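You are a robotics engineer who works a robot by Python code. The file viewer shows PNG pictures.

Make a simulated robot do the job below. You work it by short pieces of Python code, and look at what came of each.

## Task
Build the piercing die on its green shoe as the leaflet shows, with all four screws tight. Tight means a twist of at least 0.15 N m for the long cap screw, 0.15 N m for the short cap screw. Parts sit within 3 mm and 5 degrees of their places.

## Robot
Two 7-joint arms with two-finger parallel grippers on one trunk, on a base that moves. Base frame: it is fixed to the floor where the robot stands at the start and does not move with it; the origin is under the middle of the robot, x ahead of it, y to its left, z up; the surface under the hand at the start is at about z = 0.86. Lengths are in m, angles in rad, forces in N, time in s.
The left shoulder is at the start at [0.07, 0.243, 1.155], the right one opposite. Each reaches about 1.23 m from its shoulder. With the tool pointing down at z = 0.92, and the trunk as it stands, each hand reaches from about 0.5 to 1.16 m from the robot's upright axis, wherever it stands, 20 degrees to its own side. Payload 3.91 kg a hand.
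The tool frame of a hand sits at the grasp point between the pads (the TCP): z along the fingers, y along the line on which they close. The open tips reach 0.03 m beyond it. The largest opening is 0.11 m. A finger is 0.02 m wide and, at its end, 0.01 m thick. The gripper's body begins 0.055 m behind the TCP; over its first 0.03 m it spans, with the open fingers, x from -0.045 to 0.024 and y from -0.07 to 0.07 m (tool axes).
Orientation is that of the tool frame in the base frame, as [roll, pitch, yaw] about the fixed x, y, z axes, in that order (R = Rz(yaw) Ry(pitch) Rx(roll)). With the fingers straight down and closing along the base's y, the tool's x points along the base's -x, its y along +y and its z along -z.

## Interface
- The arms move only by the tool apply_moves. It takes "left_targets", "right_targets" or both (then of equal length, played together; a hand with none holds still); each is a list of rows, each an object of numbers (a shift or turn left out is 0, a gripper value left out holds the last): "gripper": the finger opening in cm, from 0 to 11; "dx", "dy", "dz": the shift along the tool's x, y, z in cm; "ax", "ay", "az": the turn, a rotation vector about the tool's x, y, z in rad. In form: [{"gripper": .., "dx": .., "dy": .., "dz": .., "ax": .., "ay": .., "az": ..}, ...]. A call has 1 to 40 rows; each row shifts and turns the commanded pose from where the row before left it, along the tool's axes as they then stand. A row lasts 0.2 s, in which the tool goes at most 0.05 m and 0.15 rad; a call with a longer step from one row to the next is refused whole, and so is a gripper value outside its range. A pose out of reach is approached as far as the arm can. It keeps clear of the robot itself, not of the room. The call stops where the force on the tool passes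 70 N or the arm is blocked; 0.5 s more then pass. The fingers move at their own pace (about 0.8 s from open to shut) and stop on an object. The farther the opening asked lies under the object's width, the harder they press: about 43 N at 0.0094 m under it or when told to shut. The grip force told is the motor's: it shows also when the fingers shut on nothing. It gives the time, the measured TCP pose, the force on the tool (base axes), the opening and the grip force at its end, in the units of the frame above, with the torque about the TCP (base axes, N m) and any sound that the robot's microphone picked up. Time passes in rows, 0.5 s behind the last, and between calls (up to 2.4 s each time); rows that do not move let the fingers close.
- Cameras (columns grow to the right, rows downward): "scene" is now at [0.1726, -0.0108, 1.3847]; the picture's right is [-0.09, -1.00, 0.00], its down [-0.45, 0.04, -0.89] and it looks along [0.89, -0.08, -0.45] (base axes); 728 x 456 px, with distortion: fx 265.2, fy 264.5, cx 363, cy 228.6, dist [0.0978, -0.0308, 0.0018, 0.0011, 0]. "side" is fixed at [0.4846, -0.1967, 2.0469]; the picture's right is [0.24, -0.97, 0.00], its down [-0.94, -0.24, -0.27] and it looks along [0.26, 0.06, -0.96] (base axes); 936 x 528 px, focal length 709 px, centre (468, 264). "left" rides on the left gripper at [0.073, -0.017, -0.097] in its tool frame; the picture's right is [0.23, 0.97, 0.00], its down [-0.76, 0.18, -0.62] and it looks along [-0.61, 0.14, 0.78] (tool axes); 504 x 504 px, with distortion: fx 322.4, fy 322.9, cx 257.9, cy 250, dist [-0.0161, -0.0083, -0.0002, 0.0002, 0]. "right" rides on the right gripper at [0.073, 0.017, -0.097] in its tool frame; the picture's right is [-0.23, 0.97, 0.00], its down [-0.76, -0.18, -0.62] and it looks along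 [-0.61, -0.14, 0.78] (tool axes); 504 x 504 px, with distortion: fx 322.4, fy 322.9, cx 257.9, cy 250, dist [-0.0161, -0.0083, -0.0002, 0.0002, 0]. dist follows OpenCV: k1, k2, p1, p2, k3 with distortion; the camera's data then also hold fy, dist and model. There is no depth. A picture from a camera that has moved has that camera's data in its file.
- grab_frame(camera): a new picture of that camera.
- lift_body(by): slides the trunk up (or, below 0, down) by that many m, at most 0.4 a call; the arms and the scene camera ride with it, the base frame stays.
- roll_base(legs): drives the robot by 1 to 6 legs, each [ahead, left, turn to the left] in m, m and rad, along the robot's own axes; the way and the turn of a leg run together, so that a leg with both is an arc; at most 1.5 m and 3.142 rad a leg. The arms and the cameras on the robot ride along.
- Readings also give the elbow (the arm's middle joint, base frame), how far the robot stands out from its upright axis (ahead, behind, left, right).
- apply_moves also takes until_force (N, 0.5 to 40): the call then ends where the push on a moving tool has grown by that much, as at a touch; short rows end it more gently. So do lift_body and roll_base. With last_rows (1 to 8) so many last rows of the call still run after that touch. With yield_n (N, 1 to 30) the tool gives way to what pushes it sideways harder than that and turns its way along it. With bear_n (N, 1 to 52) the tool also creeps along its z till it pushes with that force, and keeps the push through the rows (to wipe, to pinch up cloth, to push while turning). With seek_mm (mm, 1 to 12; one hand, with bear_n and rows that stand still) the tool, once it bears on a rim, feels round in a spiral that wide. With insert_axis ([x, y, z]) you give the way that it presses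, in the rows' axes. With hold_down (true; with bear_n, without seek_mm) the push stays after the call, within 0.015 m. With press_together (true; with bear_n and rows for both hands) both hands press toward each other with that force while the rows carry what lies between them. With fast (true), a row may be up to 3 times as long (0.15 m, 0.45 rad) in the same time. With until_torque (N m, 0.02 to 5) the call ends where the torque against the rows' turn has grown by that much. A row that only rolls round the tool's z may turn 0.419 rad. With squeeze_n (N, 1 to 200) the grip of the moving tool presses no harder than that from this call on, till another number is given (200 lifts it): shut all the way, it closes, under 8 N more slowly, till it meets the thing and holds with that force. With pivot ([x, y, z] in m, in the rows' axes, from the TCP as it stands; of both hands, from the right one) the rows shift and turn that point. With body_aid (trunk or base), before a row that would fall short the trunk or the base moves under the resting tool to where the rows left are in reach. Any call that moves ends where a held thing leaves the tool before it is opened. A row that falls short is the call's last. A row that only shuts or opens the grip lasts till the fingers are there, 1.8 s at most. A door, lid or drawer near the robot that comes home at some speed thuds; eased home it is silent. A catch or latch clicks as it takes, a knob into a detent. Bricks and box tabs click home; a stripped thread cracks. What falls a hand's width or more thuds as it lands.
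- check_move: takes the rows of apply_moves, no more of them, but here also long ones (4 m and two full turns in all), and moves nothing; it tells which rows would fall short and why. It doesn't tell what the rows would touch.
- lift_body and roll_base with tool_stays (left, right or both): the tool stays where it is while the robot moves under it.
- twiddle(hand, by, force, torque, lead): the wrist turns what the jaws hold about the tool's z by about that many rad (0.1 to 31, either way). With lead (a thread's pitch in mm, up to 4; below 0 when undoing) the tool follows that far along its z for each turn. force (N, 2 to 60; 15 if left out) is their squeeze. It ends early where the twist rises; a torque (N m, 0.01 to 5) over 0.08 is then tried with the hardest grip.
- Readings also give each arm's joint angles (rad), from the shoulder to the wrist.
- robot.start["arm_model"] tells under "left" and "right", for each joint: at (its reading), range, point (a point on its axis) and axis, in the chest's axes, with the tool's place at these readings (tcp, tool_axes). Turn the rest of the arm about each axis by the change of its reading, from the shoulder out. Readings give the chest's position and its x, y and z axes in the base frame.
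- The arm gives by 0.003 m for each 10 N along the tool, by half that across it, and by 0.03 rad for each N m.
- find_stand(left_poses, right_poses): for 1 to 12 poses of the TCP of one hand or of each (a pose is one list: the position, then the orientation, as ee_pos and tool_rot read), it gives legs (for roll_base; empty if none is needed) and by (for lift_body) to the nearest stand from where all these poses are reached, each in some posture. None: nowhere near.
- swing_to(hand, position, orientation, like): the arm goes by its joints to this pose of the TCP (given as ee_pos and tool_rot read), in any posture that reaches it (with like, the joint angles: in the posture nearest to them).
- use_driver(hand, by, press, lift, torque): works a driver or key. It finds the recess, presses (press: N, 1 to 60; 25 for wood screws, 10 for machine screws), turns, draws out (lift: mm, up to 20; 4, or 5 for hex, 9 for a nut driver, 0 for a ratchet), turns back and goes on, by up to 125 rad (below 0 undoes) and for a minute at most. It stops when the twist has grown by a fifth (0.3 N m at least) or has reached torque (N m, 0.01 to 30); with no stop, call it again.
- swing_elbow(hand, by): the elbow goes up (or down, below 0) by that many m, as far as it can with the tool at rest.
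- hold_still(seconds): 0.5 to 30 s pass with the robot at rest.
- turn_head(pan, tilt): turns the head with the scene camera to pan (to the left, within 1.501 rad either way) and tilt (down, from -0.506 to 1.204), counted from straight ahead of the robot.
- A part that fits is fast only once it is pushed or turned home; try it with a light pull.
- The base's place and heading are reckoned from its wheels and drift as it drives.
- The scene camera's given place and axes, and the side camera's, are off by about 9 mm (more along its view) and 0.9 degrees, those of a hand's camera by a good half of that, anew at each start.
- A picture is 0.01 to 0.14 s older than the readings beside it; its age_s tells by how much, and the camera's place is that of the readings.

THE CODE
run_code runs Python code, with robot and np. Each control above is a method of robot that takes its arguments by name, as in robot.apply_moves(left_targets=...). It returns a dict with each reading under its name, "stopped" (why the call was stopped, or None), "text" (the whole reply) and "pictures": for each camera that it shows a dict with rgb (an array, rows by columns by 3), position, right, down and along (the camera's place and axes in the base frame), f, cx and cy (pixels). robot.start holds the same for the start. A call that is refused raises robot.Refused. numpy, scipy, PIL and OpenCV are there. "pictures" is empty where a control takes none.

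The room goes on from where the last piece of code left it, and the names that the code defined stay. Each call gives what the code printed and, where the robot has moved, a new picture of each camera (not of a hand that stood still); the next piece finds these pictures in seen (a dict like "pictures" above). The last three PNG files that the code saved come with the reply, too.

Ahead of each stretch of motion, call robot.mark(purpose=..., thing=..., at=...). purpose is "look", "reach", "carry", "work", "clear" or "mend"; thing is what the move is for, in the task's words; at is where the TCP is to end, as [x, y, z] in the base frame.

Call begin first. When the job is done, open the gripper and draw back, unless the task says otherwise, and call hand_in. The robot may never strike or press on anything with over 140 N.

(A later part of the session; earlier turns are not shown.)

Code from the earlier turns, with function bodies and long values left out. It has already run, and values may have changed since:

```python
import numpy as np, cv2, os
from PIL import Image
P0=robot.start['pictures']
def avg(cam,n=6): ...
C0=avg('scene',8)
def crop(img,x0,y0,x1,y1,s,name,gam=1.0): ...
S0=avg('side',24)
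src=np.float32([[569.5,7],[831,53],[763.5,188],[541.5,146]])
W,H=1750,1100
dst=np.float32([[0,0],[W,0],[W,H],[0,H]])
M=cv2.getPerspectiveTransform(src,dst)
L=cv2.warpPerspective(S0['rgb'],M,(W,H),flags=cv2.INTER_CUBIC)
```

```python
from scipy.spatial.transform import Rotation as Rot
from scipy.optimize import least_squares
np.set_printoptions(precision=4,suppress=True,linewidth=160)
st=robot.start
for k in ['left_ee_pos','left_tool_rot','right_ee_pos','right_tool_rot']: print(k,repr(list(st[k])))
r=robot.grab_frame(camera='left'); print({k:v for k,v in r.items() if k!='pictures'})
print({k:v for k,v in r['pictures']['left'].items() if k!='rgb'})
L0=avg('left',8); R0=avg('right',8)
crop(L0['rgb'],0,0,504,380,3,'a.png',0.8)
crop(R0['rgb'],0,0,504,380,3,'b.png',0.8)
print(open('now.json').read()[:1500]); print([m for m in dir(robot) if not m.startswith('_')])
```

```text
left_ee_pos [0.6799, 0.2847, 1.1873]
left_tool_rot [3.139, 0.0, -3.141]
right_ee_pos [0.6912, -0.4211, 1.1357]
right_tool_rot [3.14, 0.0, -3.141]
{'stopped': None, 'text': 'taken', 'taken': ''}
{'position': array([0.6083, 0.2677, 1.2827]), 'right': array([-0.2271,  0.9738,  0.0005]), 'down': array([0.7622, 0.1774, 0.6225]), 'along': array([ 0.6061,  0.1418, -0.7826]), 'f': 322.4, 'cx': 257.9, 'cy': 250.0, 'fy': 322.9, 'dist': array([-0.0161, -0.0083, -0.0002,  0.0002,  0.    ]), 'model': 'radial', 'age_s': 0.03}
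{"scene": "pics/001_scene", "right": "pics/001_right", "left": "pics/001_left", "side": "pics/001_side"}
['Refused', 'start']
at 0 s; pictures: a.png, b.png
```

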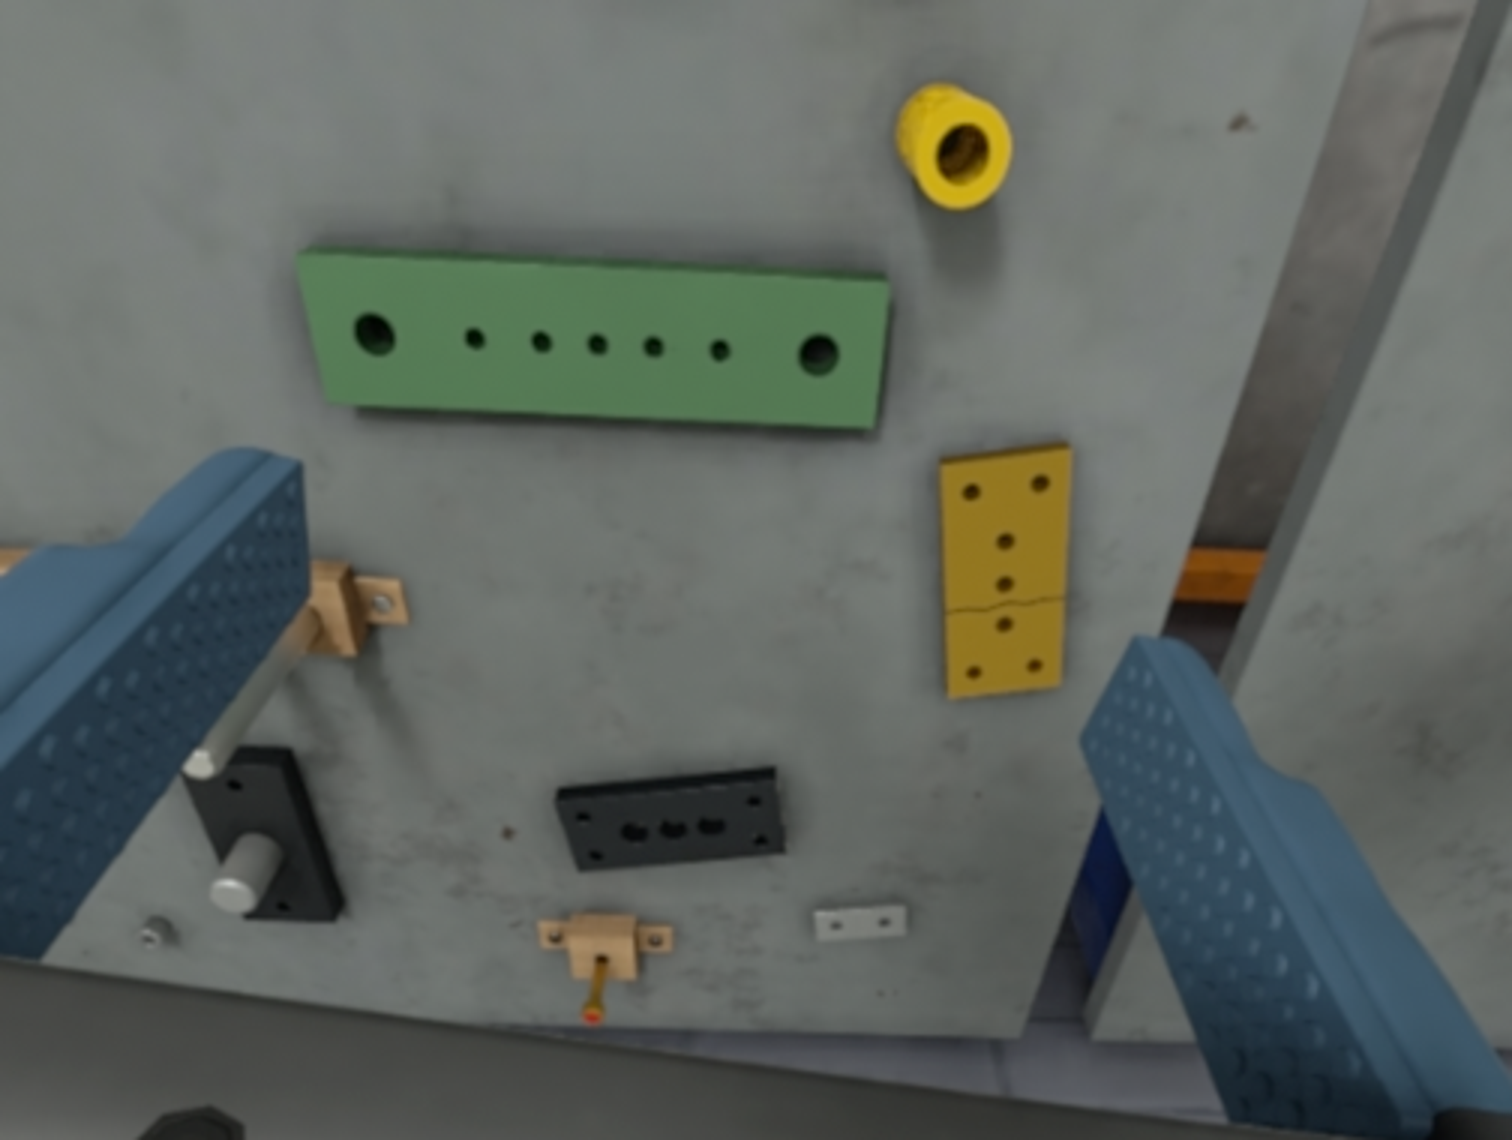

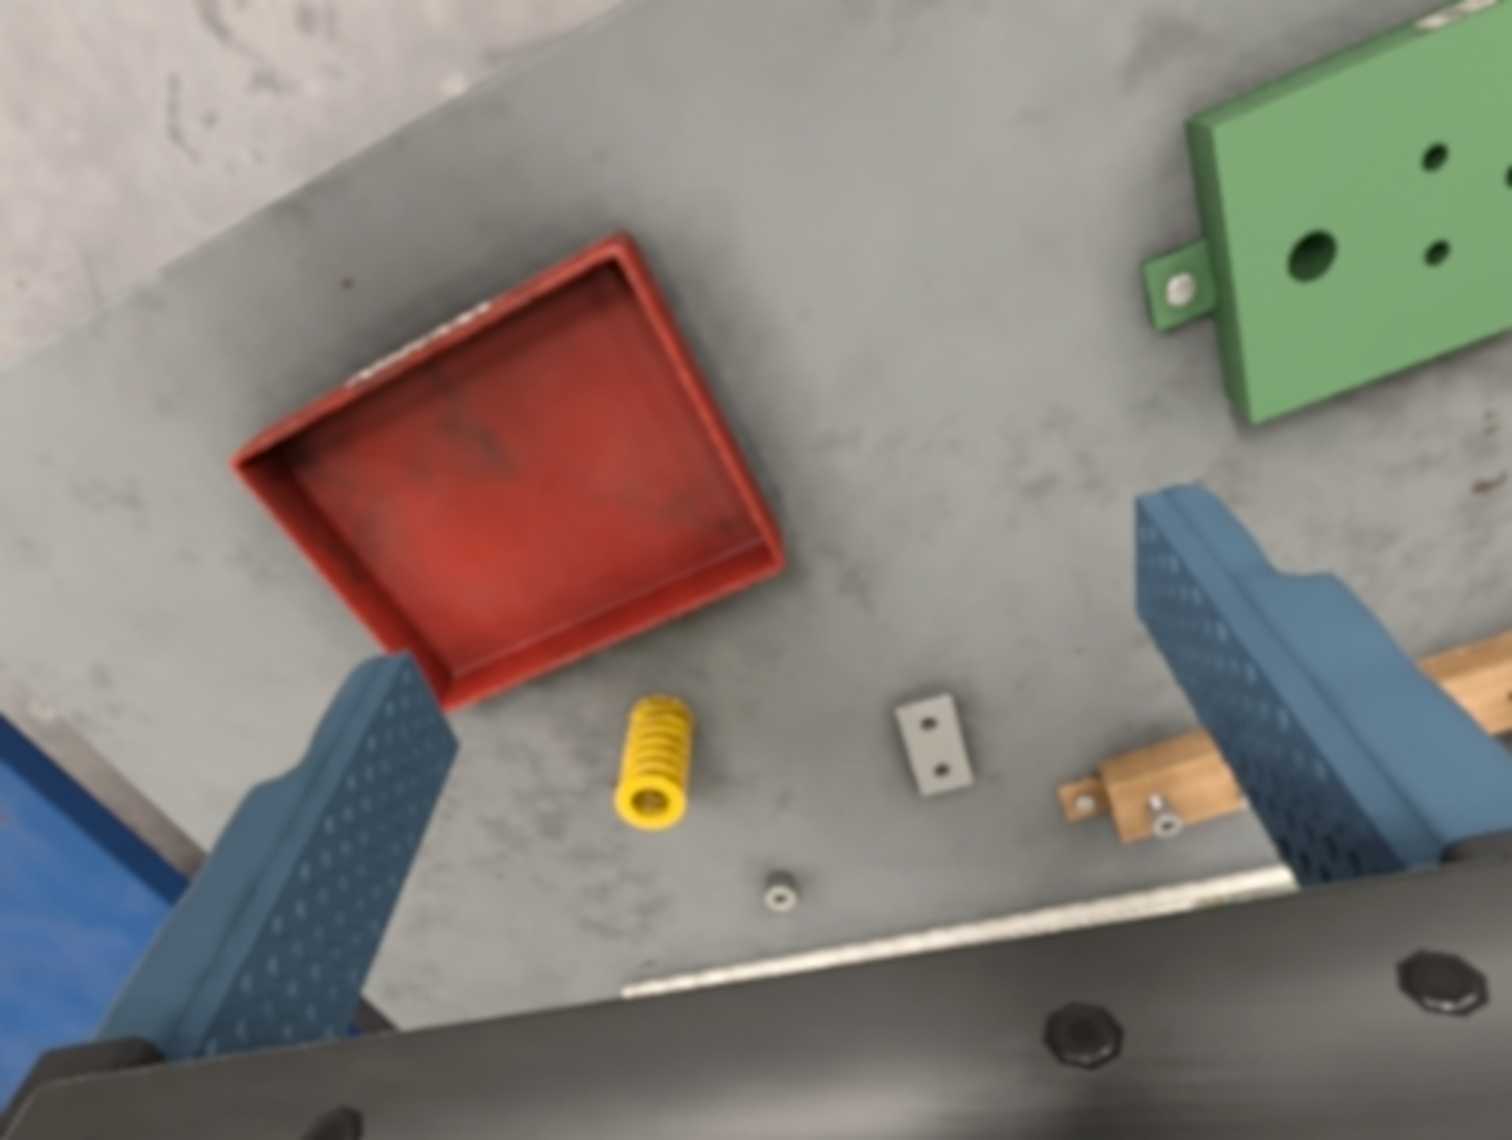

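```python
lib=r'''
import numpy as np, cv2
from PIL import Image
from scipy.spatial.transform import Rotation as Rot
from scipy.optimize import least_squares
def Rc(p): return np.array([p['right'],p['down'],p['along']],float).T
def orth(R):
    u,s,vt=np.linalg.svd(R); return u@vt
def Kd(p):
    K=np.array([[p['f'],0,p['cx']],[0,p.get('fy',p['f']),p['cy']],[0,0,1.]]); d=np.array(p.get('dist',np.zeros(5)),float); return K,d
def proj_c(p,Xc):
    K,d=Kd(p); Xc=np.atleast_2d(Xc); x=Xc[:,0]/Xc[:,2]; y=Xc[:,1]/Xc[:,2]; r2=x*x+y*y
    k=1+d[0]*r2+d[1]*r2*r2+d[4]*r2**3
    xd=x*k+2*d[2]*x*y+d[3]*(r2+2*x*x); yd=y*k+d[2]*(r2+2*y*y)+2*d[3]*x*y
    return np.c_[K[0,0]*xd+K[0,2],K[1,1]*yd+K[1,2]]
def campose(p):
    if 'Rt' in p: return p['Rt']
    return orth(Rc(p)),np.array(p['position'],float)
def proj(p,X,Rt=None):
    R,t=Rt if Rt is not None else campose(p); return proj_c(p,(np.atleast_2d(X)-t)@R)
def ray(p,uv,Rt=None):
    R,t=Rt if Rt is not None else campose(p); K,d=Kd(p)
    n=cv2.undistortPointsIter(np.array(uv,float).reshape(-1,1,2),K,d,None,None,(3,50,1e-10)).reshape(-1,2)
    v=np.c_[n,np.ones(len(n))]@R.T; return t,v/np.linalg.norm(v,axis=1)[:,None]
def onz(p,uv,z,Rt=None):
    t,v=ray(p,uv,Rt); X=t+v*((z-t[2])/v[:,2])[:,None]; return X[0] if np.ndim(uv)==1 else X
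def tri(obs):
    A=np.zeros((3,3)); b=np.zeros(3)
    for p,uv in obs:
        t,v=ray(p,uv); v=v[0]; M=np.eye(3)-np.outer(v,v); A+=M; b+=M@t
    return np.linalg.solve(A,b)
def blob(p,uv,r,dark=True,it=3):
    g=p['rgb'].astype(float).mean(2); u,v=uv
    for i in range(it):
        x0,y0=int(round(u)),int(round(v)); R=int(np.ceil(r*1.7))+1
        yy,xx=np.mgrid[y0-R:y0+R+1,x0-R:x0+R+1]
        ok=(yy>=0)&(xx>=0)&(yy<g.shape[0])&(xx<g.shape[1]); a=g[np.clip(yy,0,g.shape[0]-1),np.clip(xx,0,g.shape[1]-1)]
        d=np.hypot(xx-u,yy-v); bg=np.median(a[(d>r*1.3)&(d<r*1.7+1)&ok])
        s=(bg-a) if dark else (a-bg); pk=np.percentile(s[d<r],75)
        w=np.clip((s-0.25*pk)/(0.5*pk),0,1)*(d<r*1.4+0.5)*ok
        u=(w*xx).sum()/w.sum(); v=(w*yy).sum()/w.sum()
    return np.array([u,v])
def crop(img,x0,y0,x1,y1,s,name,gam=1.0,pts=None,lines=None):
    a=img
    if gam!=1.0: a=(255*(img/255.)**gam).astype(np.uint8)
    x0,y0,x1,y1=[int(v) for v in (x0,y0,x1,y1)]
    im=np.array(Image.fromarray(a).crop((x0,y0,x1,y1)).resize((int((x1-x0)*s),int((y1-y0)*s)),Image.BICUBIC))
    f=lambda q:(int(round(((q[0]+.5-x0)*s-.5)*16)),int(round(((q[1]+.5-y0)*s-.5)*16)))
    if pts is not None:
        for q in np.atleast_2d(pts):
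            if np.all(np.abs(q)<1e4): cv2.circle(im,f(q),40,(255,0,255),-1,cv2.LINE_AA,4)
    if lines is not None:
        for l in lines:
            for a_,b_ in zip(l[:-1],l[1:]):
                if np.all(np.abs(a_)<1e4) and np.all(np.abs(b_)<1e4): cv2.line(im,f(a_),f(b_),(255,0,255),1,cv2.LINE_AA,4)
    if name: Image.fromarray(im).save(name)
    return im
def RR(rpy): return Rot.from_euler('xyz',rpy).as_matrix()
'''
open('lib1.py','w').write(lib); exec(lib)
def un(c,x0,y0,s): return np.array([(c[0]+.5)/s+x0-.5,(c[1]+.5)/s+y0-.5])
OB={}  # name -> list of (pic,uv)
def add(n,p,uv,r=None,dark=True):
    q=blob(p,uv,r,dark) if r else np.array(uv,float)
    OB.setdefault(n,[]).append((p,q)); return q
S0['cam']='side'; C0['cam']='scene'; L0['cam']='left'; R0['cam']='right'
# shoe
for n,c,r_ in [('sPL',(157,699),4.5),('sPR',(573,726),4.5),('sBL',(254,670),2.5),('sFL',(248,741),2.5),('sBR',(482,685),2.5),('sFR',(478,755),2.5),('s1',(313,709),2.8),('s2',(365,713),2.8),('s3',(418,716),2.8)]: add(n,S0,un(c,390,140,4),r_)
for n,c,r_ in [('sPL',(751,571),2.6),('sPR',(963,528),2.6),('sBL',(794,547),1.3),('sFL',(807,575),1.3),('sBR',(908,525),1.3),('sFR',(926,551),1.3),('s1',(832,554),1.4),('s2',(859,549),1.4),('s3',(886,544),1.4)]: add(n,C0,un(c,160,150,3.6),r_)
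for n,c,r_ in [('sPR',(1312,256),8),('sFR',(1435,157),4.3),('sBR',(1437,252),4.3)]: add(n,R0,un(c,0,0,3),r_)
# top plate
for n,c,r_ in [('tPL',(382,523),4.5),('tSL',(493,531),2.4),('t1',(567,536),2.5),('t2',(630,540),2.5),('t3',(693,544),2.5),('tSR',(768,548),2.4),('tPR',(879,556),4.5)]: add(n,S0,un(c,140,140,5),r_)
for n,c,r_ in [('tPL',(819,355),6.8),('tSL',(720,350),3.4),('t1',(654,347),3.5),('t2',(598,344),3.5),('t3',(542,342),3.5),('tSR',(475,338),3.4),('tPR',(375,334),6.8)]: add(n,L0,un(c,0,0,3),r_)
for n,c,r_ in [('tPL',(209,595),2.8),('tSL',(269,583),1.3),('t1',(308,576),1.4),('t2',(340,569),1.4),('t3',(371,563),1.4),('tSR',(407,556),1.3),('tPR',(461,545),2.6)]: add(n,C0,un(c,160,150,3.6),r_)
# guides
for n,c in [('gRb',(996,364)),('gRf',(990,428))]: add(n,S0,un(c,390,140,4),2.3)
for n,c in [('gRb',(941,770)),('gRf',(929,723))]: add(n,R0,un(c,0,0,3),2.6)
for n,c in [('gLl',(224,187)),('gLr',(282,183))]: add(n,S0,un(c,150,20,3.6),2.2)
for n,c in [('gLl',(884,922)),('gLr',(836,925))]: add(n,L0,un(c,0,0,3),1.8)
# die plate
for n,c in [('dBL',(351,314)),('dFL',(352,367)),('dBR',(538,296)),('dFR',(540,348))]: add(n,S0,un(c,150,20,3.6),2.3)
for n,c in [('dBL',(761,840)),('dFL',(754,801)),('dBR',(596,855)),('dFR',(583,817))]: add(n,L0,un(c,0,0,3),2.2)
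# cracked
for n,c in [('cBL',(130,125)),('cBR',(213,116))]: add(n,S0,un(c,140,140,5),2.3)
for n,c in [('cBL',(1034,665)),('cBR',(973,672))]: add(n,L0,un(c,0,0,3),2.4)
for n,c in [('cBL',(82,503)),('cBR',(127,497))][1:]: add(n,C0,un(c,160,150,3.6),1.2)
# shank plate
for n,c in [('kB',(915,229)),('kF',(898,398))]: add(n,S0,un(c,150,20,3.6),2.3)
for n,c in [('kB',(282,906)),('kF',(235,784))]: add(n,L0,un(c,0,0,3),2.0)
add('kTop',S0,un((900,277),150,20,3.6)); add('kTop',L0,un((232,895),0,0,3)); add('kTop',C0,un((571,316),160,150,3.6))
add('post1',S0,un((1036,91),140,140,5)); add('post1',L0,un((200,763),0,0,3)); add('post1',C0,un((513,334),160,150,3.6))
add('post2',S0,un((1160,98),140,140,5)); add('post2',C0,un((561,327),160,150,3.6))
add('sprL',S0,un((188,697),140,140,5)); add('sprL',L0,un((963,153),0,0,3)); add('sprL',C0,un((100,645),160,150,3.6))
add('sprR',R0,un((650,800),0,0,3)); add('sprR',C0,un((1206,375),160,150,3.6))
add('bR',S0,un((1240,276),390,140,4)); add('bR',R0,un((780,898),0,0,3)); add('bR',C0,un((1105,355),160,150,3.6))
add('bF',S0,un((1108,175),150,20,3.6)); add('bF',L0,un((151,938),0,0,3)); add('bF',C0,un((646,302),160,150,3.6))
add('ss2',S0,un((799,218),390,140,4)); add('ss2',R0,un((1166,825),0,0,3))
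add('tabR',S0,un((657,740),390,140,4)); add('tabR',R0,un((1181,290),0,0,3))
add('rkR',S0,un((863,247),390,140,4)); add('rkR',R0,un((1085,803),0,0,3))
add('rkL',S0,un((1006,229),140,140,5)); add('rkL',L0,un((382,603),0,0,3))
add('red',S0,un((539,98),150,20,3.6)); add('red',L0,un((592,1017),0,0,3)); add('red',C0,un((383,297),160,150,3.6))
names=list(OB); X0=np.array([tri(OB[n]) for n in names])
cams=['side','scene','left','right']; pics={'side':S0,'scene':C0,'left':L0,'right':R0}
def corr(p,c):
    R=orth(Rc(p)); return R@Rot.from_rotvec(c[3:]).as_matrix(), np.array(p['position'])+R@c[:3]
def res(x):
    cs={k:x[6*i:6*i+6] for i,k in enumerate(cams)}; X=x[24:].reshape(-1,3); out=[]
    for k in cams:
        s=(0.005,0.009) if k in('side','scene') else (0.003,0.005)
        out+=list(cs[k][:3]/s[0])+list(cs[k][3:]/s[1])
    Rt={k:corr(pics[k],cs[k]) for k in cams}
    for n,Xi in zip(names,X):
        for p,uv in OB[n]: out+=list((proj(p,Xi,Rt[p['cam']])[0]-uv)/0.3)
    return np.array(out)
sol=least_squares(res,np.r_[np.zeros(24),X0.ravel()],loss='soft_l1')
print(sol.x[:24].reshape(4,6), np.sqrt(np.mean(sol.fun**2)))
PT={n:X for n,X in zip(names,sol.x[24:].reshape(-1,3))}
for i,k in enumerate(cams): pics[k]['Rt']=corr(pics[k],sol.x[6*i:6*i+6])
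for n in names: print(n,PT[n],[np.round(proj(p,PT[n])[0]-uv,1).tolist() for p,uv in OB[n]])
```

```text
[[ 0.004   0.0014  0.0008  0.0001 -0.0048 -0.0016]
 [ 0.0031 -0.003  -0.0212  0.0051  0.0035  0.0027]
 [-0.0001 -0.0005  0.0114  0.0002 -0.0039 -0.0009]
 [ 0.0021  0.0006 -0.0015  0.0008  0.0026  0.0002]] 0.48326558332982744
sPL [ 0.6913 -0.0767  0.8929] [[-0.0, -0.0], [0.0, 0.0]]
sPR [ 0.7222 -0.2458  0.8935] [[-0.0, 0.1], [0.0, 0.0], [0.0, 0.0]]
sBL [ 0.7129 -0.1121  0.8937] [[-0.1, -0.0], [0.1, 0.0]]
sFL [ 0.6838 -0.1174  0.8932] [[0.0, 0.0], [-0.1, -0.0]]
sBR [ 0.73   -0.2053  0.8932] [[0.0, -0.1], [0.0, 0.0], [0.0, -0.0]]
sFR [ 0.701  -0.2106  0.8933] [[0.1, -0.1], [-0.0, 0.1], [0.0, -0.0]]
s1 [ 0.7028 -0.1399  0.8938] [[0.0, 0.0], [-0.0, -0.0]]
s2 [ 0.7068 -0.1612  0.8934] [[-0.0, -0.0], [0.1, 0.0]]
s3 [ 0.7107 -0.1827  0.8939] [[-0.0, -0.0], [0.0, 0.0]]
tPL [0.7212 0.31   0.8838] [[0.1, 0.1], [0.1, -0.0], [0.1, -0.1]]
tSL [0.7281 0.2722 0.8841] [[-0.0, -0.1], [0.1, -0.1], [0.2, -0.0]]
t1 [0.7327 0.247  0.8842] [[0.0, 0.0], [0.1, -0.0], [0.1, -0.1]]
t2 [0.7367 0.2257 0.884 ] [[-0.0, -0.0], [0.0, -0.0], [0.1, -0.0]]
t3 [0.7407 0.2044 0.884 ] [[0.0, 0.0], [0.0, -0.0], [-0.0, -0.0]]
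tSR [0.7451 0.1791 0.884 ] [[-0.0, 0.0], [0.0, -0.0], [0.0, -0.0]]
tPR [0.7518 0.1413 0.8846] [[-0.0, 0.0], [0.0, -0.0], [0.1, -0.0]]
gRb [ 0.927  -0.3888  0.8737] [[-0.0, 0.0], [-0.0, 0.0]]
gRf [ 0.8975 -0.3914  0.8737] [[-0.1, 0.0], [-0.1, 0.0]]
gLl [1.0378 0.4343 0.8757] [[-0.0, -0.0], [-0.0, -0.0]]
gLr [1.0467 0.4064 0.8764] [[0.0, 0.0], [0.0, 0.0]]
dBL [0.9829 0.345  0.881 ] [[0.0, 0.0], [0.0, 0.0]]
dFL [0.9552 0.3349 0.8807] [[-0.1, -0.1], [-0.0, -0.1]]
dBR [1.0156 0.2563 0.8813] [[-0.0, -0.0], [-0.0, -0.0]]
dFR [0.9876 0.2461 0.8811] [[0.0, 0.0], [0.0, 0.0]]
cBL [0.8408 0.4504 0.8777] [[0.0, 0.0], [0.0, 0.0]]
cBR [0.8516 0.4229 0.8773] [[0.0, 0.0], [-0.0, 0.1], [-0.1, 0.0]]
kB [1.0952 0.0804 0.8863] [[-0.0, -0.0], [-0.0, -0.0]]
kF [1.003  0.063  0.8859] [[0.0, 0.0], [0.0, 0.0]]
kTop [1.0497 0.0717 0.9214] [[0.0, 0.2], [0.1, 0.3], [0.1, 0.1]]
post1 [0.8887 0.1077 0.9917] [[0.0, -0.0], [-0.0, 0.0], [-0.2, 0.2]]
post2 [0.8954 0.0677 0.9934] [[0.1, 0.0], [-0.3, -0.0]]
sprL [0.6412 0.334  0.9246] [[-0.1, 0.1], [-0.2, 0.1], [-0.2, 0.1]]
sprR [ 0.8686 -0.5124  0.9284] [[0.0, 0.0], [0.1, 0.1]]
bR [ 0.9904 -0.4835  0.8797] [[0.2, 0.0], [0.1, -0.1], [-0.1, -0.1]]
bF [ 1.1524 -0.0059  0.8807] [[-0.0, 0.0], [-0.0, 0.0], [-0.0, 0.1]]
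ss2 [ 0.9609 -0.2904  0.9016] [[0.2, -0.1], [0.1, -0.1]]
tabR [ 0.7288 -0.2817  0.877 ] [[0.0, -0.1], [0.0, -0.0]]
rkR [ 0.9656 -0.3215  0.8734] [[-0.5, 0.1], [-0.2, 0.2]]
rkL [0.8815 0.1379 0.8715] [[-0.0, -0.0], [-0.0, -0.0]]
red [1.0969 0.2703 0.9303] [[-0.1, -0.2], [-0.2, -0.2], [-0.1, -0.1]]
at 0 s; pictures: none, as the robot has not moved
```

```python
def Rdown(psi):
    a=np.radians(psi); return np.array([[np.cos(a),np.sin(a),0],[np.sin(a),-np.cos(a),0],[0,0,-1.]]).T
def pose6(p,psi): return list(map(float,p))+list(map(float,Rot.from_matrix(Rdown(psi)).as_euler('xyz')))
zt=0.866
for n,uv,z in [('dow1',un((905,570),150,20,3.6),0.915),('dow2',un((990,574),150,20,3.6),0.915),('bM',un((1224,522),150,20,3.6),0.88),('strip',un((1216,388),150,20,3.6),0.877)]:
    print(n,onz(S0,uv,z))
for n,a,b in [('dow1',(45,153),(611,386)),('dow2',(140,158),(654,381)),('ls1',(235,170),(696,383)),('ls2',(330,176),(738,375)),('pu1',(426,172),(779,357)),('pu2',(520,178),(818,352)),('pu3',(617,184),(857,347)),('ss1',(705,212),(896,365)),('ss2',(799,218),(934,358)),('bM',(400,101),(750,374))]:
    PT[n]=tri([(S0,un(a,390,140,4)),(C0,un(b,160,150,3.6))]); print(n,PT[n])
rp=[pose6([1.152,-0.006,0.89],180),pose6([0.99,-0.483,0.89],180),pose6([1.05,-0.07,0.89],200),pose6([0.707,-0.161,0.91],100),pose6([0.707,-0.161,1.05],100),pose6([0.90,0.03,0.93],100)]
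lp=[pose6([1.042,0.42,0.89],200),pose6([0.985,0.295,0.89],290),pose6([0.641,0.334,0.93],280),pose6([0.707,-0.161,0.91],280),pose6([0.707,-0.161,1.07],280),pose6([1.05,0.07,0.9],190)]
print(robot.find_stand(left_poses=lp,right_poses=rp))
# bench front edge
print(onz(S0,[[92,384],[480,408],[870,430]],zt))
```

```text
dow1 [0.9051 0.0292 0.915 ]
dow2 [ 0.913  -0.0105  0.915 ]
bM [ 0.981  -0.1092  0.88  ]
strip [ 1.0517 -0.0878  0.877 ]
dow1 [0.9009 0.0273 0.9266]
dow2 [ 0.9095 -0.0118  0.9241]
ls1 [ 0.9179 -0.051   0.9142]
ls2 [ 0.9242 -0.0913  0.9167]
pu1 [ 0.9306 -0.1312  0.9305]
pu2 [ 0.938  -0.1701  0.9295]
pu3 [ 0.946  -0.2101  0.9282]
ss1 [ 0.9532 -0.2511  0.9015]
ss2 [ 0.9594 -0.2907  0.9039]
bM [ 0.9795 -0.1092  0.8826]
{'stopped': None, 'text': 'legs: [[0.225, 0.0, 0.0]]\nby: -0.2', 'legs': [[0.225, 0.0, 0.0]], 'by': -0.2, 'pictures': {}}
[[ 0.4464  0.4355  0.866 ]
 [ 0.5665 -0.1952  0.866 ]
 [ 0.6879 -0.815   0.866 ]]
at 0 s; pictures: scene, side
```

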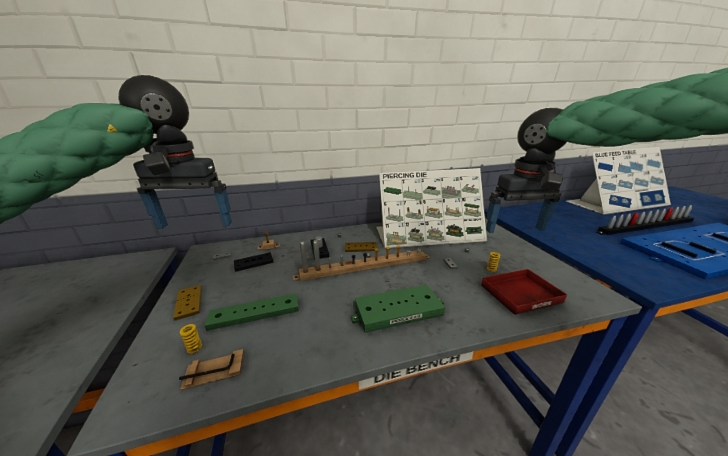

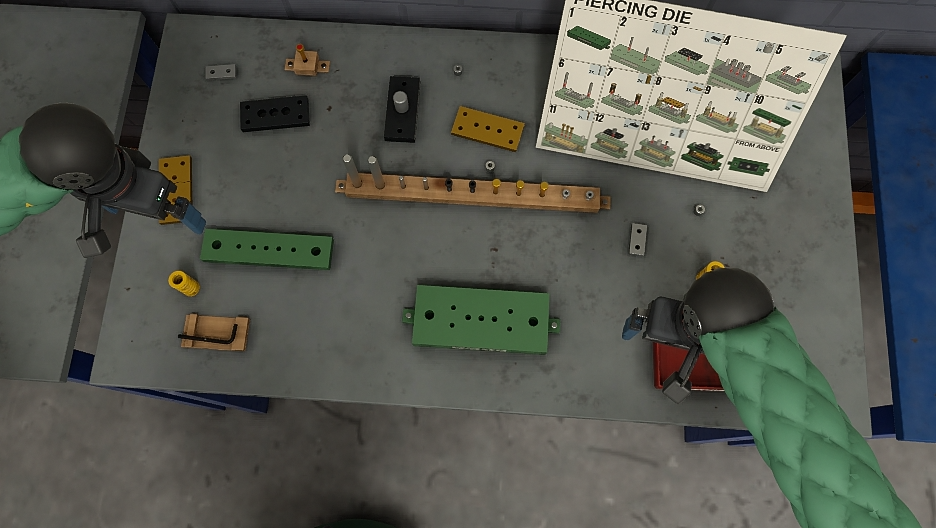

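```python
ST=dict(robot.start)
def pose(h,s=None):
    s=s or ST; return np.array(s[h+'_ee_pos'],float),RR(s[h+'_tool_rot'])
def rows_from(p,R,poses,grip=None):
    rows=[]
    for i,(q,Q) in enumerate(poses):
        d=R.T@(q-p)*100; a=Rot.from_matrix(R.T@Q).as_rotvec()
        row=dict(dx=float(d[0]),dy=float(d[1]),dz=float(d[2]),ax=float(a[0]),ay=float(a[1]),az=float(a[2]))
        if grip is not None:
            g=grip[i] if np.ndim(grip) else grip
            if g is not None: row['gripper']=float(g)
        rows.append(row); p,R=q,Q
    return rows
def chk(h,pl,off=(0,0,0)):
    p,R=pose(h)
    rows=rows_from(p,R,[(np.array(q)-np.array(off),Rdown(ps)) for q,ps in pl])
    r=robot.check_move(**{h+'_targets':rows}); return r['text']
for fw in (0.12,0.17):
    o=(fw,0,0)
    print(fw)
    print('R',chk('right',[([0.80,-0.2,1.05],140),([0.91,-0.012,0.94],100),([0.713,-0.112,0.93],100),([1.152,-0.006,0.96],100),([1.152,-0.006,0.89],100),([0.707,-0.161,0.93],100),([0.99,-0.483,0.89],180),([0.707,-0.161,1.08],100)],o))
    print('L',chk('left',[([0.85,0.29,1.05],240),([0.985,0.295,0.89],290),([0.707,-0.161,0.93],280),([1.042,0.42,0.89],290),([0.641,0.334,0.93],280),([0.707,-0.161,1.07],280),([1.05,0.07,0.9],190),([1.152,-0.006,0.89],280)],o))
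```

```text
0.12
R right hand would fall short: row 2, 3, 4, 5, 6 (row 2: joint 1, 2 at its end (1 is at the shoulder); short by 0.106 m and 0.297 rad; another posture of the arm reaches the last pose; with body_aid the robot looks for a place from which the rows are in reach)
L every row is in reach
0.17
R right hand would fall short: row 2, 3, 4, 5, 6 (row 2: joint 1, 2 at its end (1 is at the shoulder); short by 0.084 m and 0.244 rad; another posture of the arm reaches the last pose; with body_aid the robot looks for a place from which the rows are in reach)
L every row is in reach
at 0 s; pictures: scene, side
```

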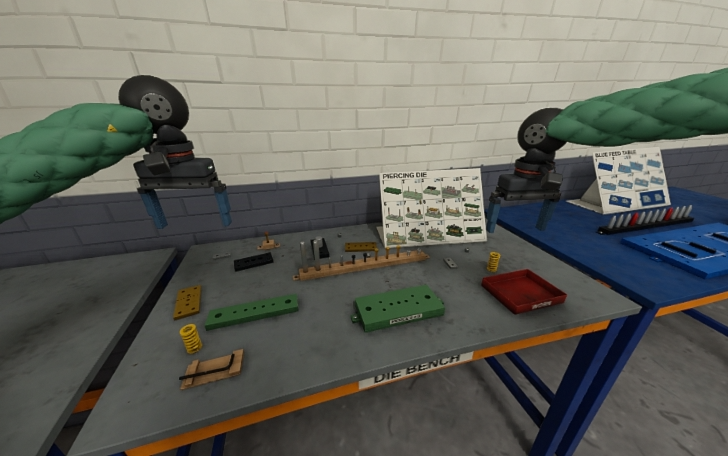

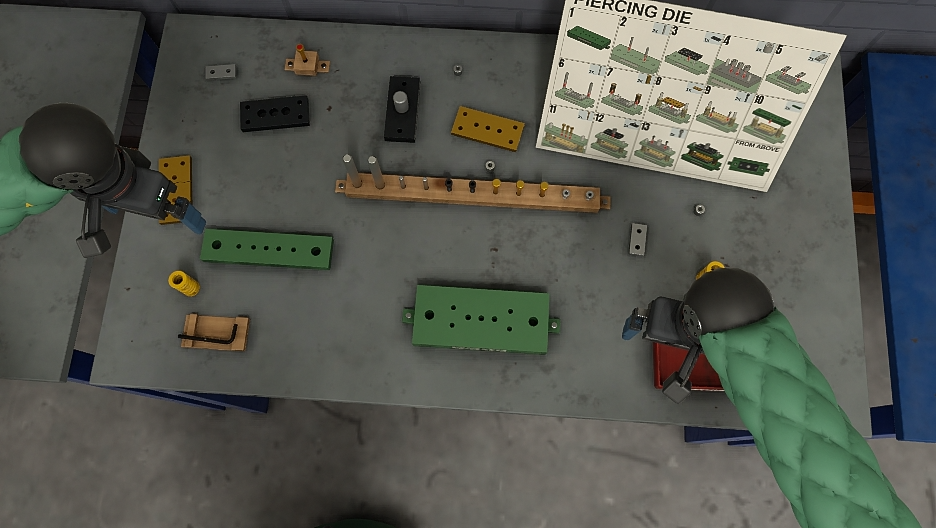

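```python
lib2=r'''
LOG=[]; PICS=[]
def upd(r):
    for k,v in r.items():
        if k!='pictures': ST[k]=v
    LOG.append({k:v for k,v in r.items() if k!='pictures'})
    return r
def psi_of(R): return np.degrees(np.arctan2(R[1,0],R[0,0]))%360
def show(h,r=None):
    s=r or ST; p,R=pose(h,s)
    print(f"{h} t={s.get('t')} p={np.round(p,4)} psi={psi_of(R):.2f} z-axis={np.round(R[:2,2],4)} F={s[h+'_contact_force']} M={s[h+'_moment']} w={s[h+'_gripper_width']} g={s[h+'_grip_force']} stop={s.get('stopped')}")
def snap(cam,n=4,tag=''):
    p=avg(cam,n); p['cam']=cam; p['tag']=tag
    if cam in('left','right'):
        p['tcp']=pose(cam); p['w']=ST[cam+'_gripper_width']
    p['id']=len(PICS); PICS.append(p); return p
'''
open('lib2.py','w').write(lib2); exec(lib2)
robot.mark(purpose='reach',thing='dowel pin in the rack (stand closer to the bench)',at=[0.83,0.285,1.187])
r=upd(robot.roll_base(legs=[[0.15,0,0]])); print(r['text'])
L1=snap('left',6,'roll'); R1=snap('right',6,'roll'); C1=snap('scene',6,'roll'); S1=snap('side',6,'roll')
for p in (L1,R1):
    t,R=p['tcp']; print(R.T@(p['position']-t), R.T@Rc(p))
crop(L1['rgb'],0,0,504,380,3,'a.png',0.8)
crop(R1['rgb'],0,0,504,380,3,'b.png',0.8)
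```

```text
t: 2.4
left_ee_pos: [0.8259, 0.2861, 1.1865]
left_tool_rot: [3.138, -0.002, -3.14]
left_contact_force: [-0.2, -0.7, -0.3]
left_moment: [0.03, 0.03, -0.02]
left_gripper_width: 0.1102
left_grip_force: 0.1
left_joint angles: [1.543, 0.935, -1.073, 1.957, -1.403, 2.012, -2.087]
left_elbow: [0.5621, 0.6596, 1.1613]
right_ee_pos: [0.8371, -0.4207, 1.1341]
right_tool_rot: [-3.141, -0.004, -3.138]
right_contact_force: [-0.2, -0.6, 0.5]
right_moment: [0.0, -0.02, 0.01]
right_gripper_width: 0.11
right_grip_force: 0.1
right_joint angles: [-0.478, 2.22, 0.48, 1.916, 2.086, -1.304, 0.585]
right_elbow: [0.4029, -0.663, 1.4421]
trunk travel left (down, up): [-0.6, 0.34]
robot x, y, heading: [0.1444, -0.0037, 0.001]
stands out: [0.754, 0.27, 0.753, 0.764]
chest position: [0.1554, -0.0003, 1.1542]
chest axes: [[1.0, 0.0019, -0.0088], [-0.0019, 1.0, 0.0004], [0.0088, -0.0004, 1.0]]
head pan, tilt: [-0.091, 0.457]
[ 0.0727 -0.0158 -0.0954] [[ 0.2281 -0.7617 -0.6064]
 [ 0.9737  0.1801  0.1398]
 [ 0.0028 -0.6223  0.7828]]
[ 0.0737  0.0184 -0.0987] [[-0.2293 -0.7598 -0.6085]
 [ 0.9734 -0.1802 -0.1417]
 [-0.002  -0.6247  0.7809]]
at 2 s; pictures: scene, right, left, side, a.png, b.png
```

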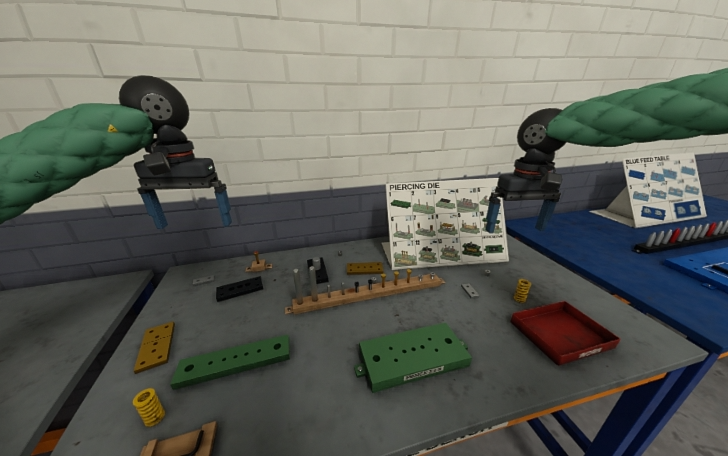

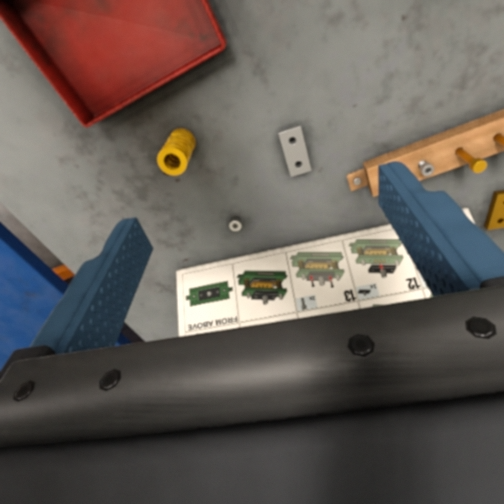

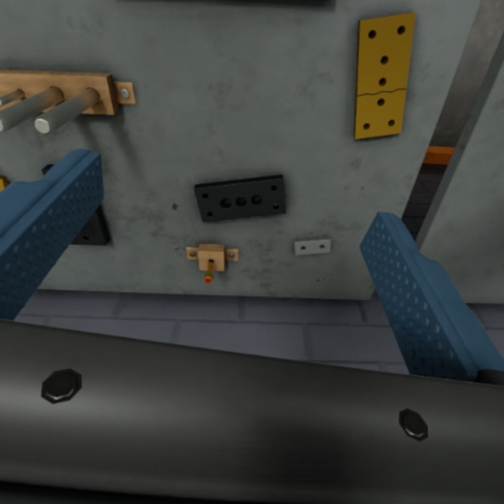

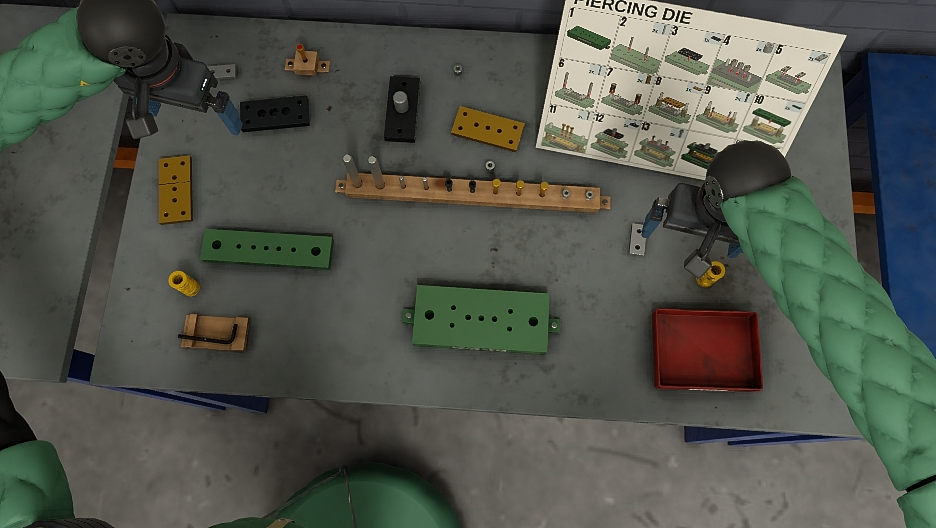

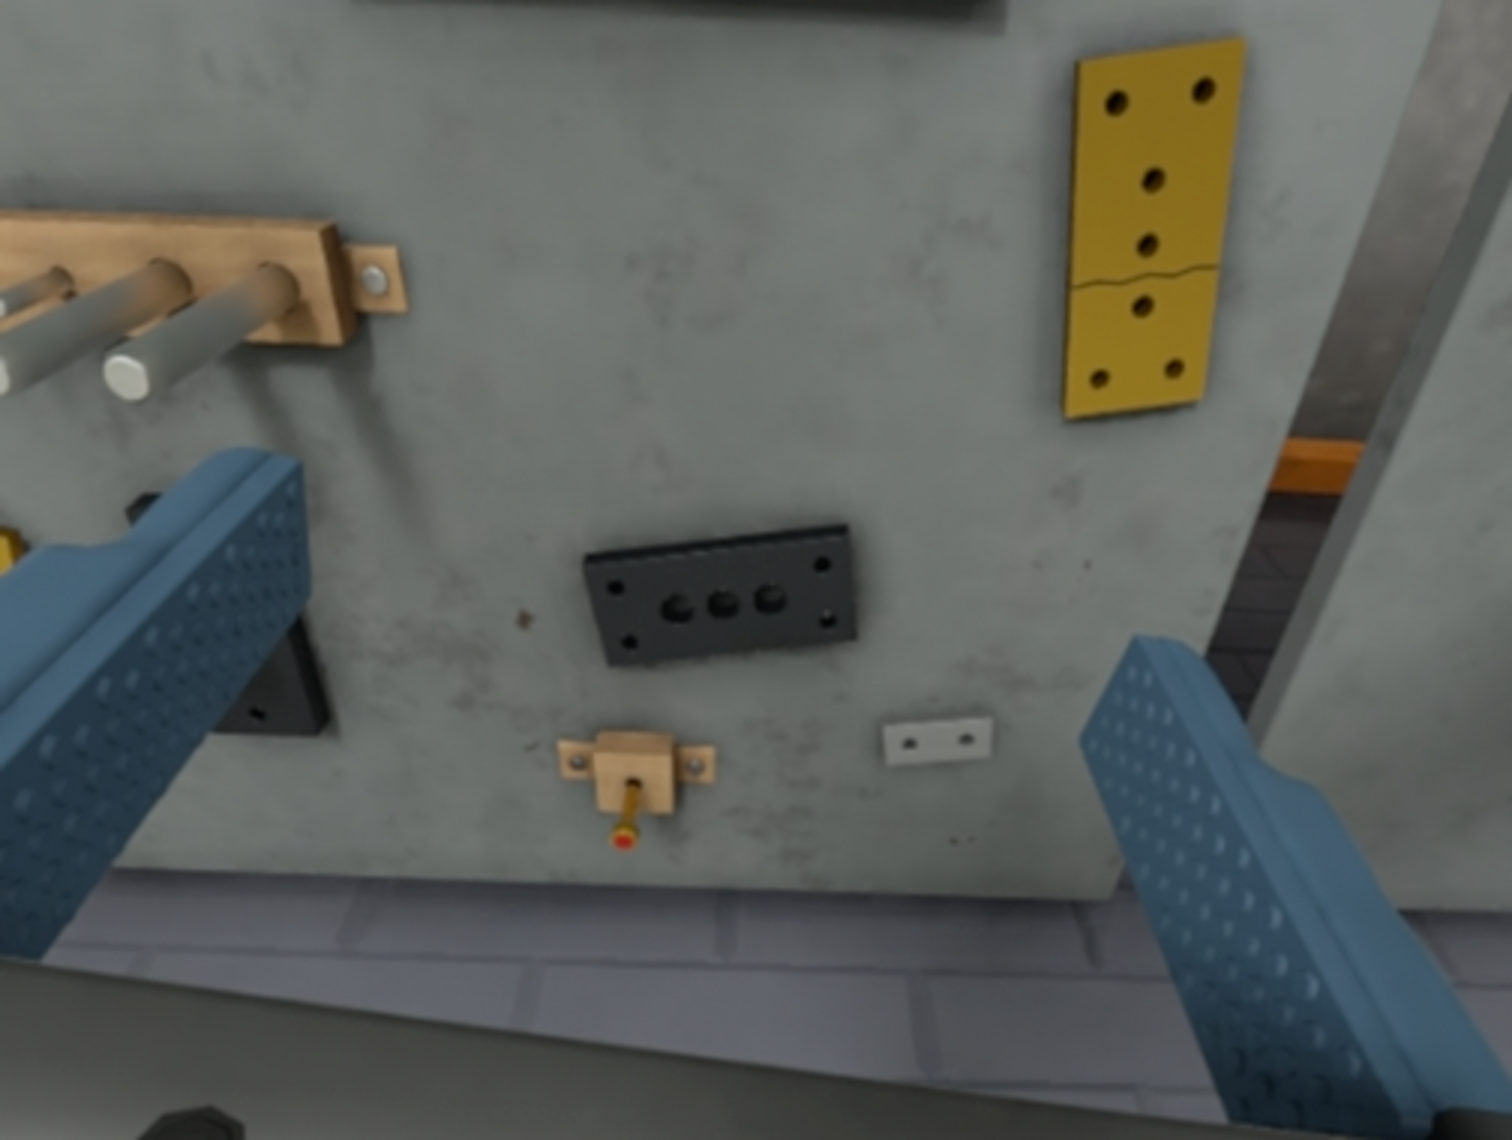

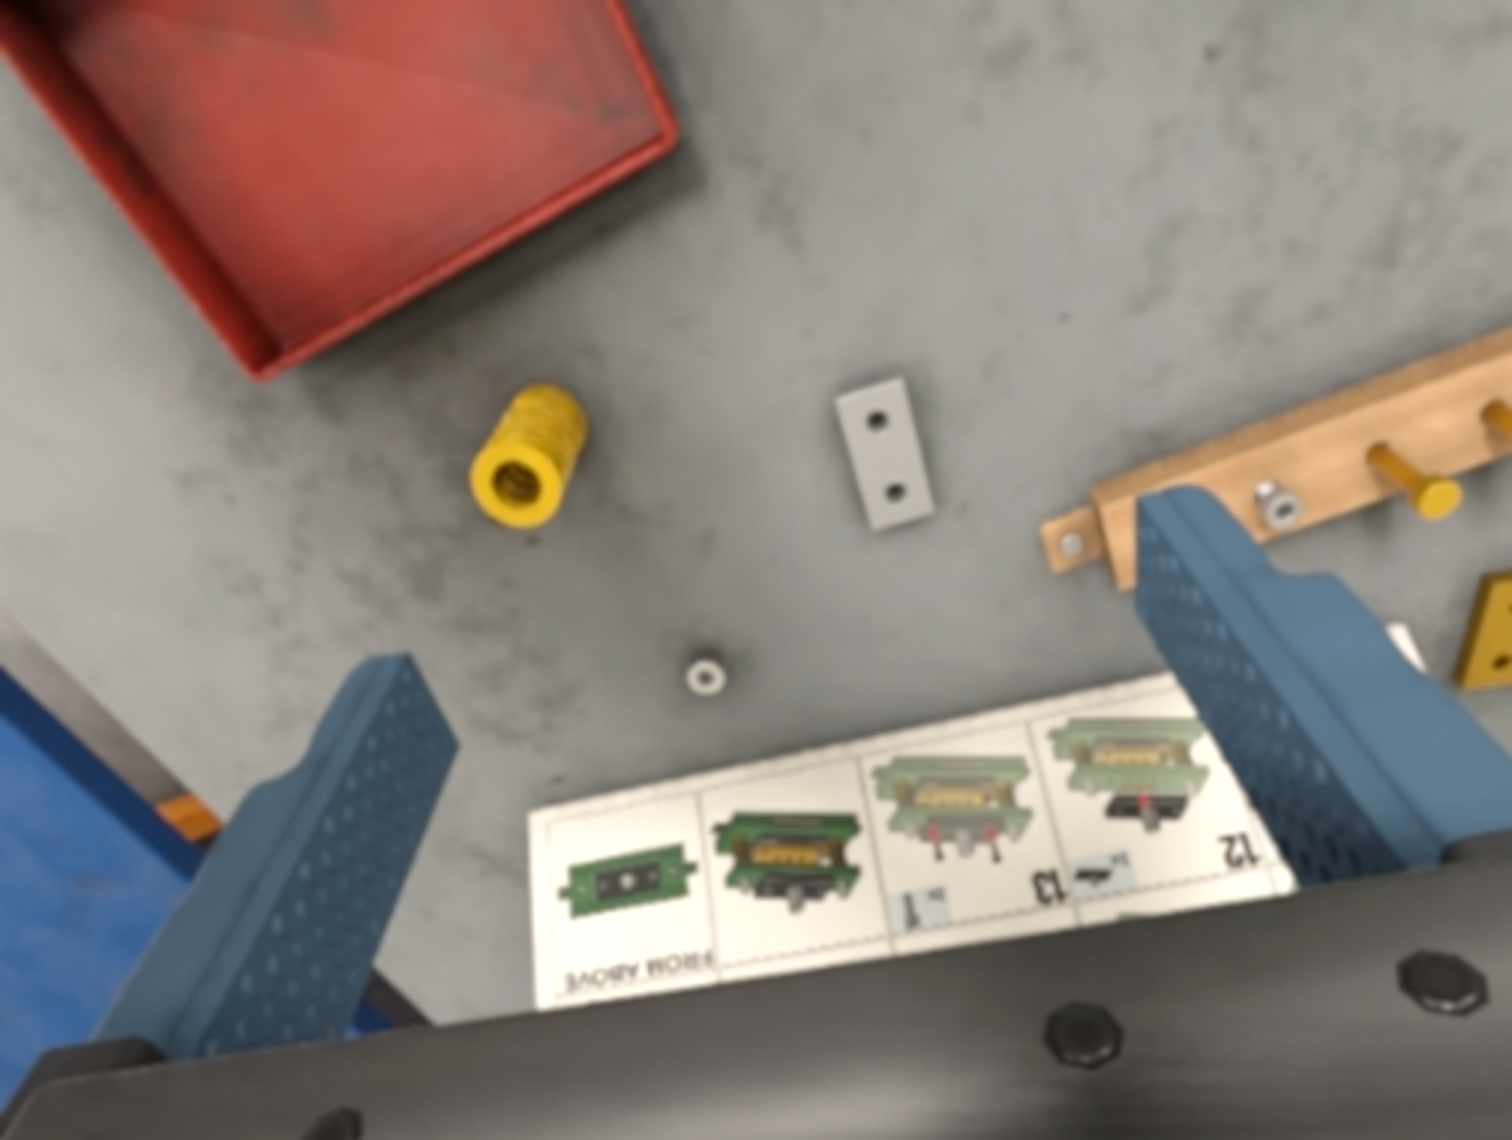

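```python
for a,b in ((L0,L1),(R0,R1),(C0,C1),(S0,S1)):
    print(a['position'],b['position'],np.array(b['position'])-a['position'],Rot.from_matrix(orth(Rc(b))@orth(Rc(a)).T).as_rotvec())
NOM={}
for h,p,sg in (('left',L1,1),('right',R1,-1)):
    t,R=p['tcp']; Rm=orth(R.T@Rc(p)); tm=np.array([0.073,-0.017*sg,-0.097]); NOM[h]=(Rm,tm)
    tips=np.array([[sx*0.01,sy*0.055,0.03] for sy in(-1,1) for sx in(1,-1)])
    print(h,np.round(proj(p,tips,(Rm,tm)),1).tolist())
print([np.round(un(c,0,0,3),1) for c in [(301,462),(310,598),(1133,637),(1081,742)]])
print([np.round(un(c,0,0,3),1) for c in [(410,652),(459,745),(1137,497),(1136,612)]])
a=crop(L1['rgb'],50,130,130,230,8,None,0.7); b=crop(L1['rgb'],345,190,425,290,8,None,0.7)
Image.fromarray(np.hstack([a,b])).save('a.png')
crop(C1['rgb'],270,230,540,410,5.5,'b.png',0.8)
```

```text
[0.6083 0.2677 1.2827] [0.7534 0.2698 1.282 ] [ 0.1451  0.0021 -0.0007] [0.0004 0.0015 0.0025]
[ 0.6174 -0.4035  1.2338] [ 0.7637 -0.4025  1.2331] [ 0.1463  0.001  -0.0007] [-0.0007  0.0007  0.0016]
[ 0.1726 -0.0108  1.3847] [ 0.3181 -0.0107  1.3846] [ 0.1455  0.0001 -0.0001] [-0.      0.0005  0.0019]
[ 0.4846 -0.1967  2.0469] [ 0.4846 -0.1967  2.0469] [0. 0. 0.] [0. 0. 0.]
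left [[134.1, 157.9], [134.2, 199.5], [380.0, 210.6], [361.7, 244.3]]
right [[136.3, 209.7], [154.6, 243.3], [382.3, 156.7], [382.2, 198.4]]
[array([100. , 153.7]), array([103., 199.]), array([377.3, 212. ]), array([360., 247.])]
[array([136.3, 217. ]), array([152.7, 248. ]), array([378.7, 165.3]), array([378.3, 203.7])]
at 2 s; pictures: a.png, b.png
```

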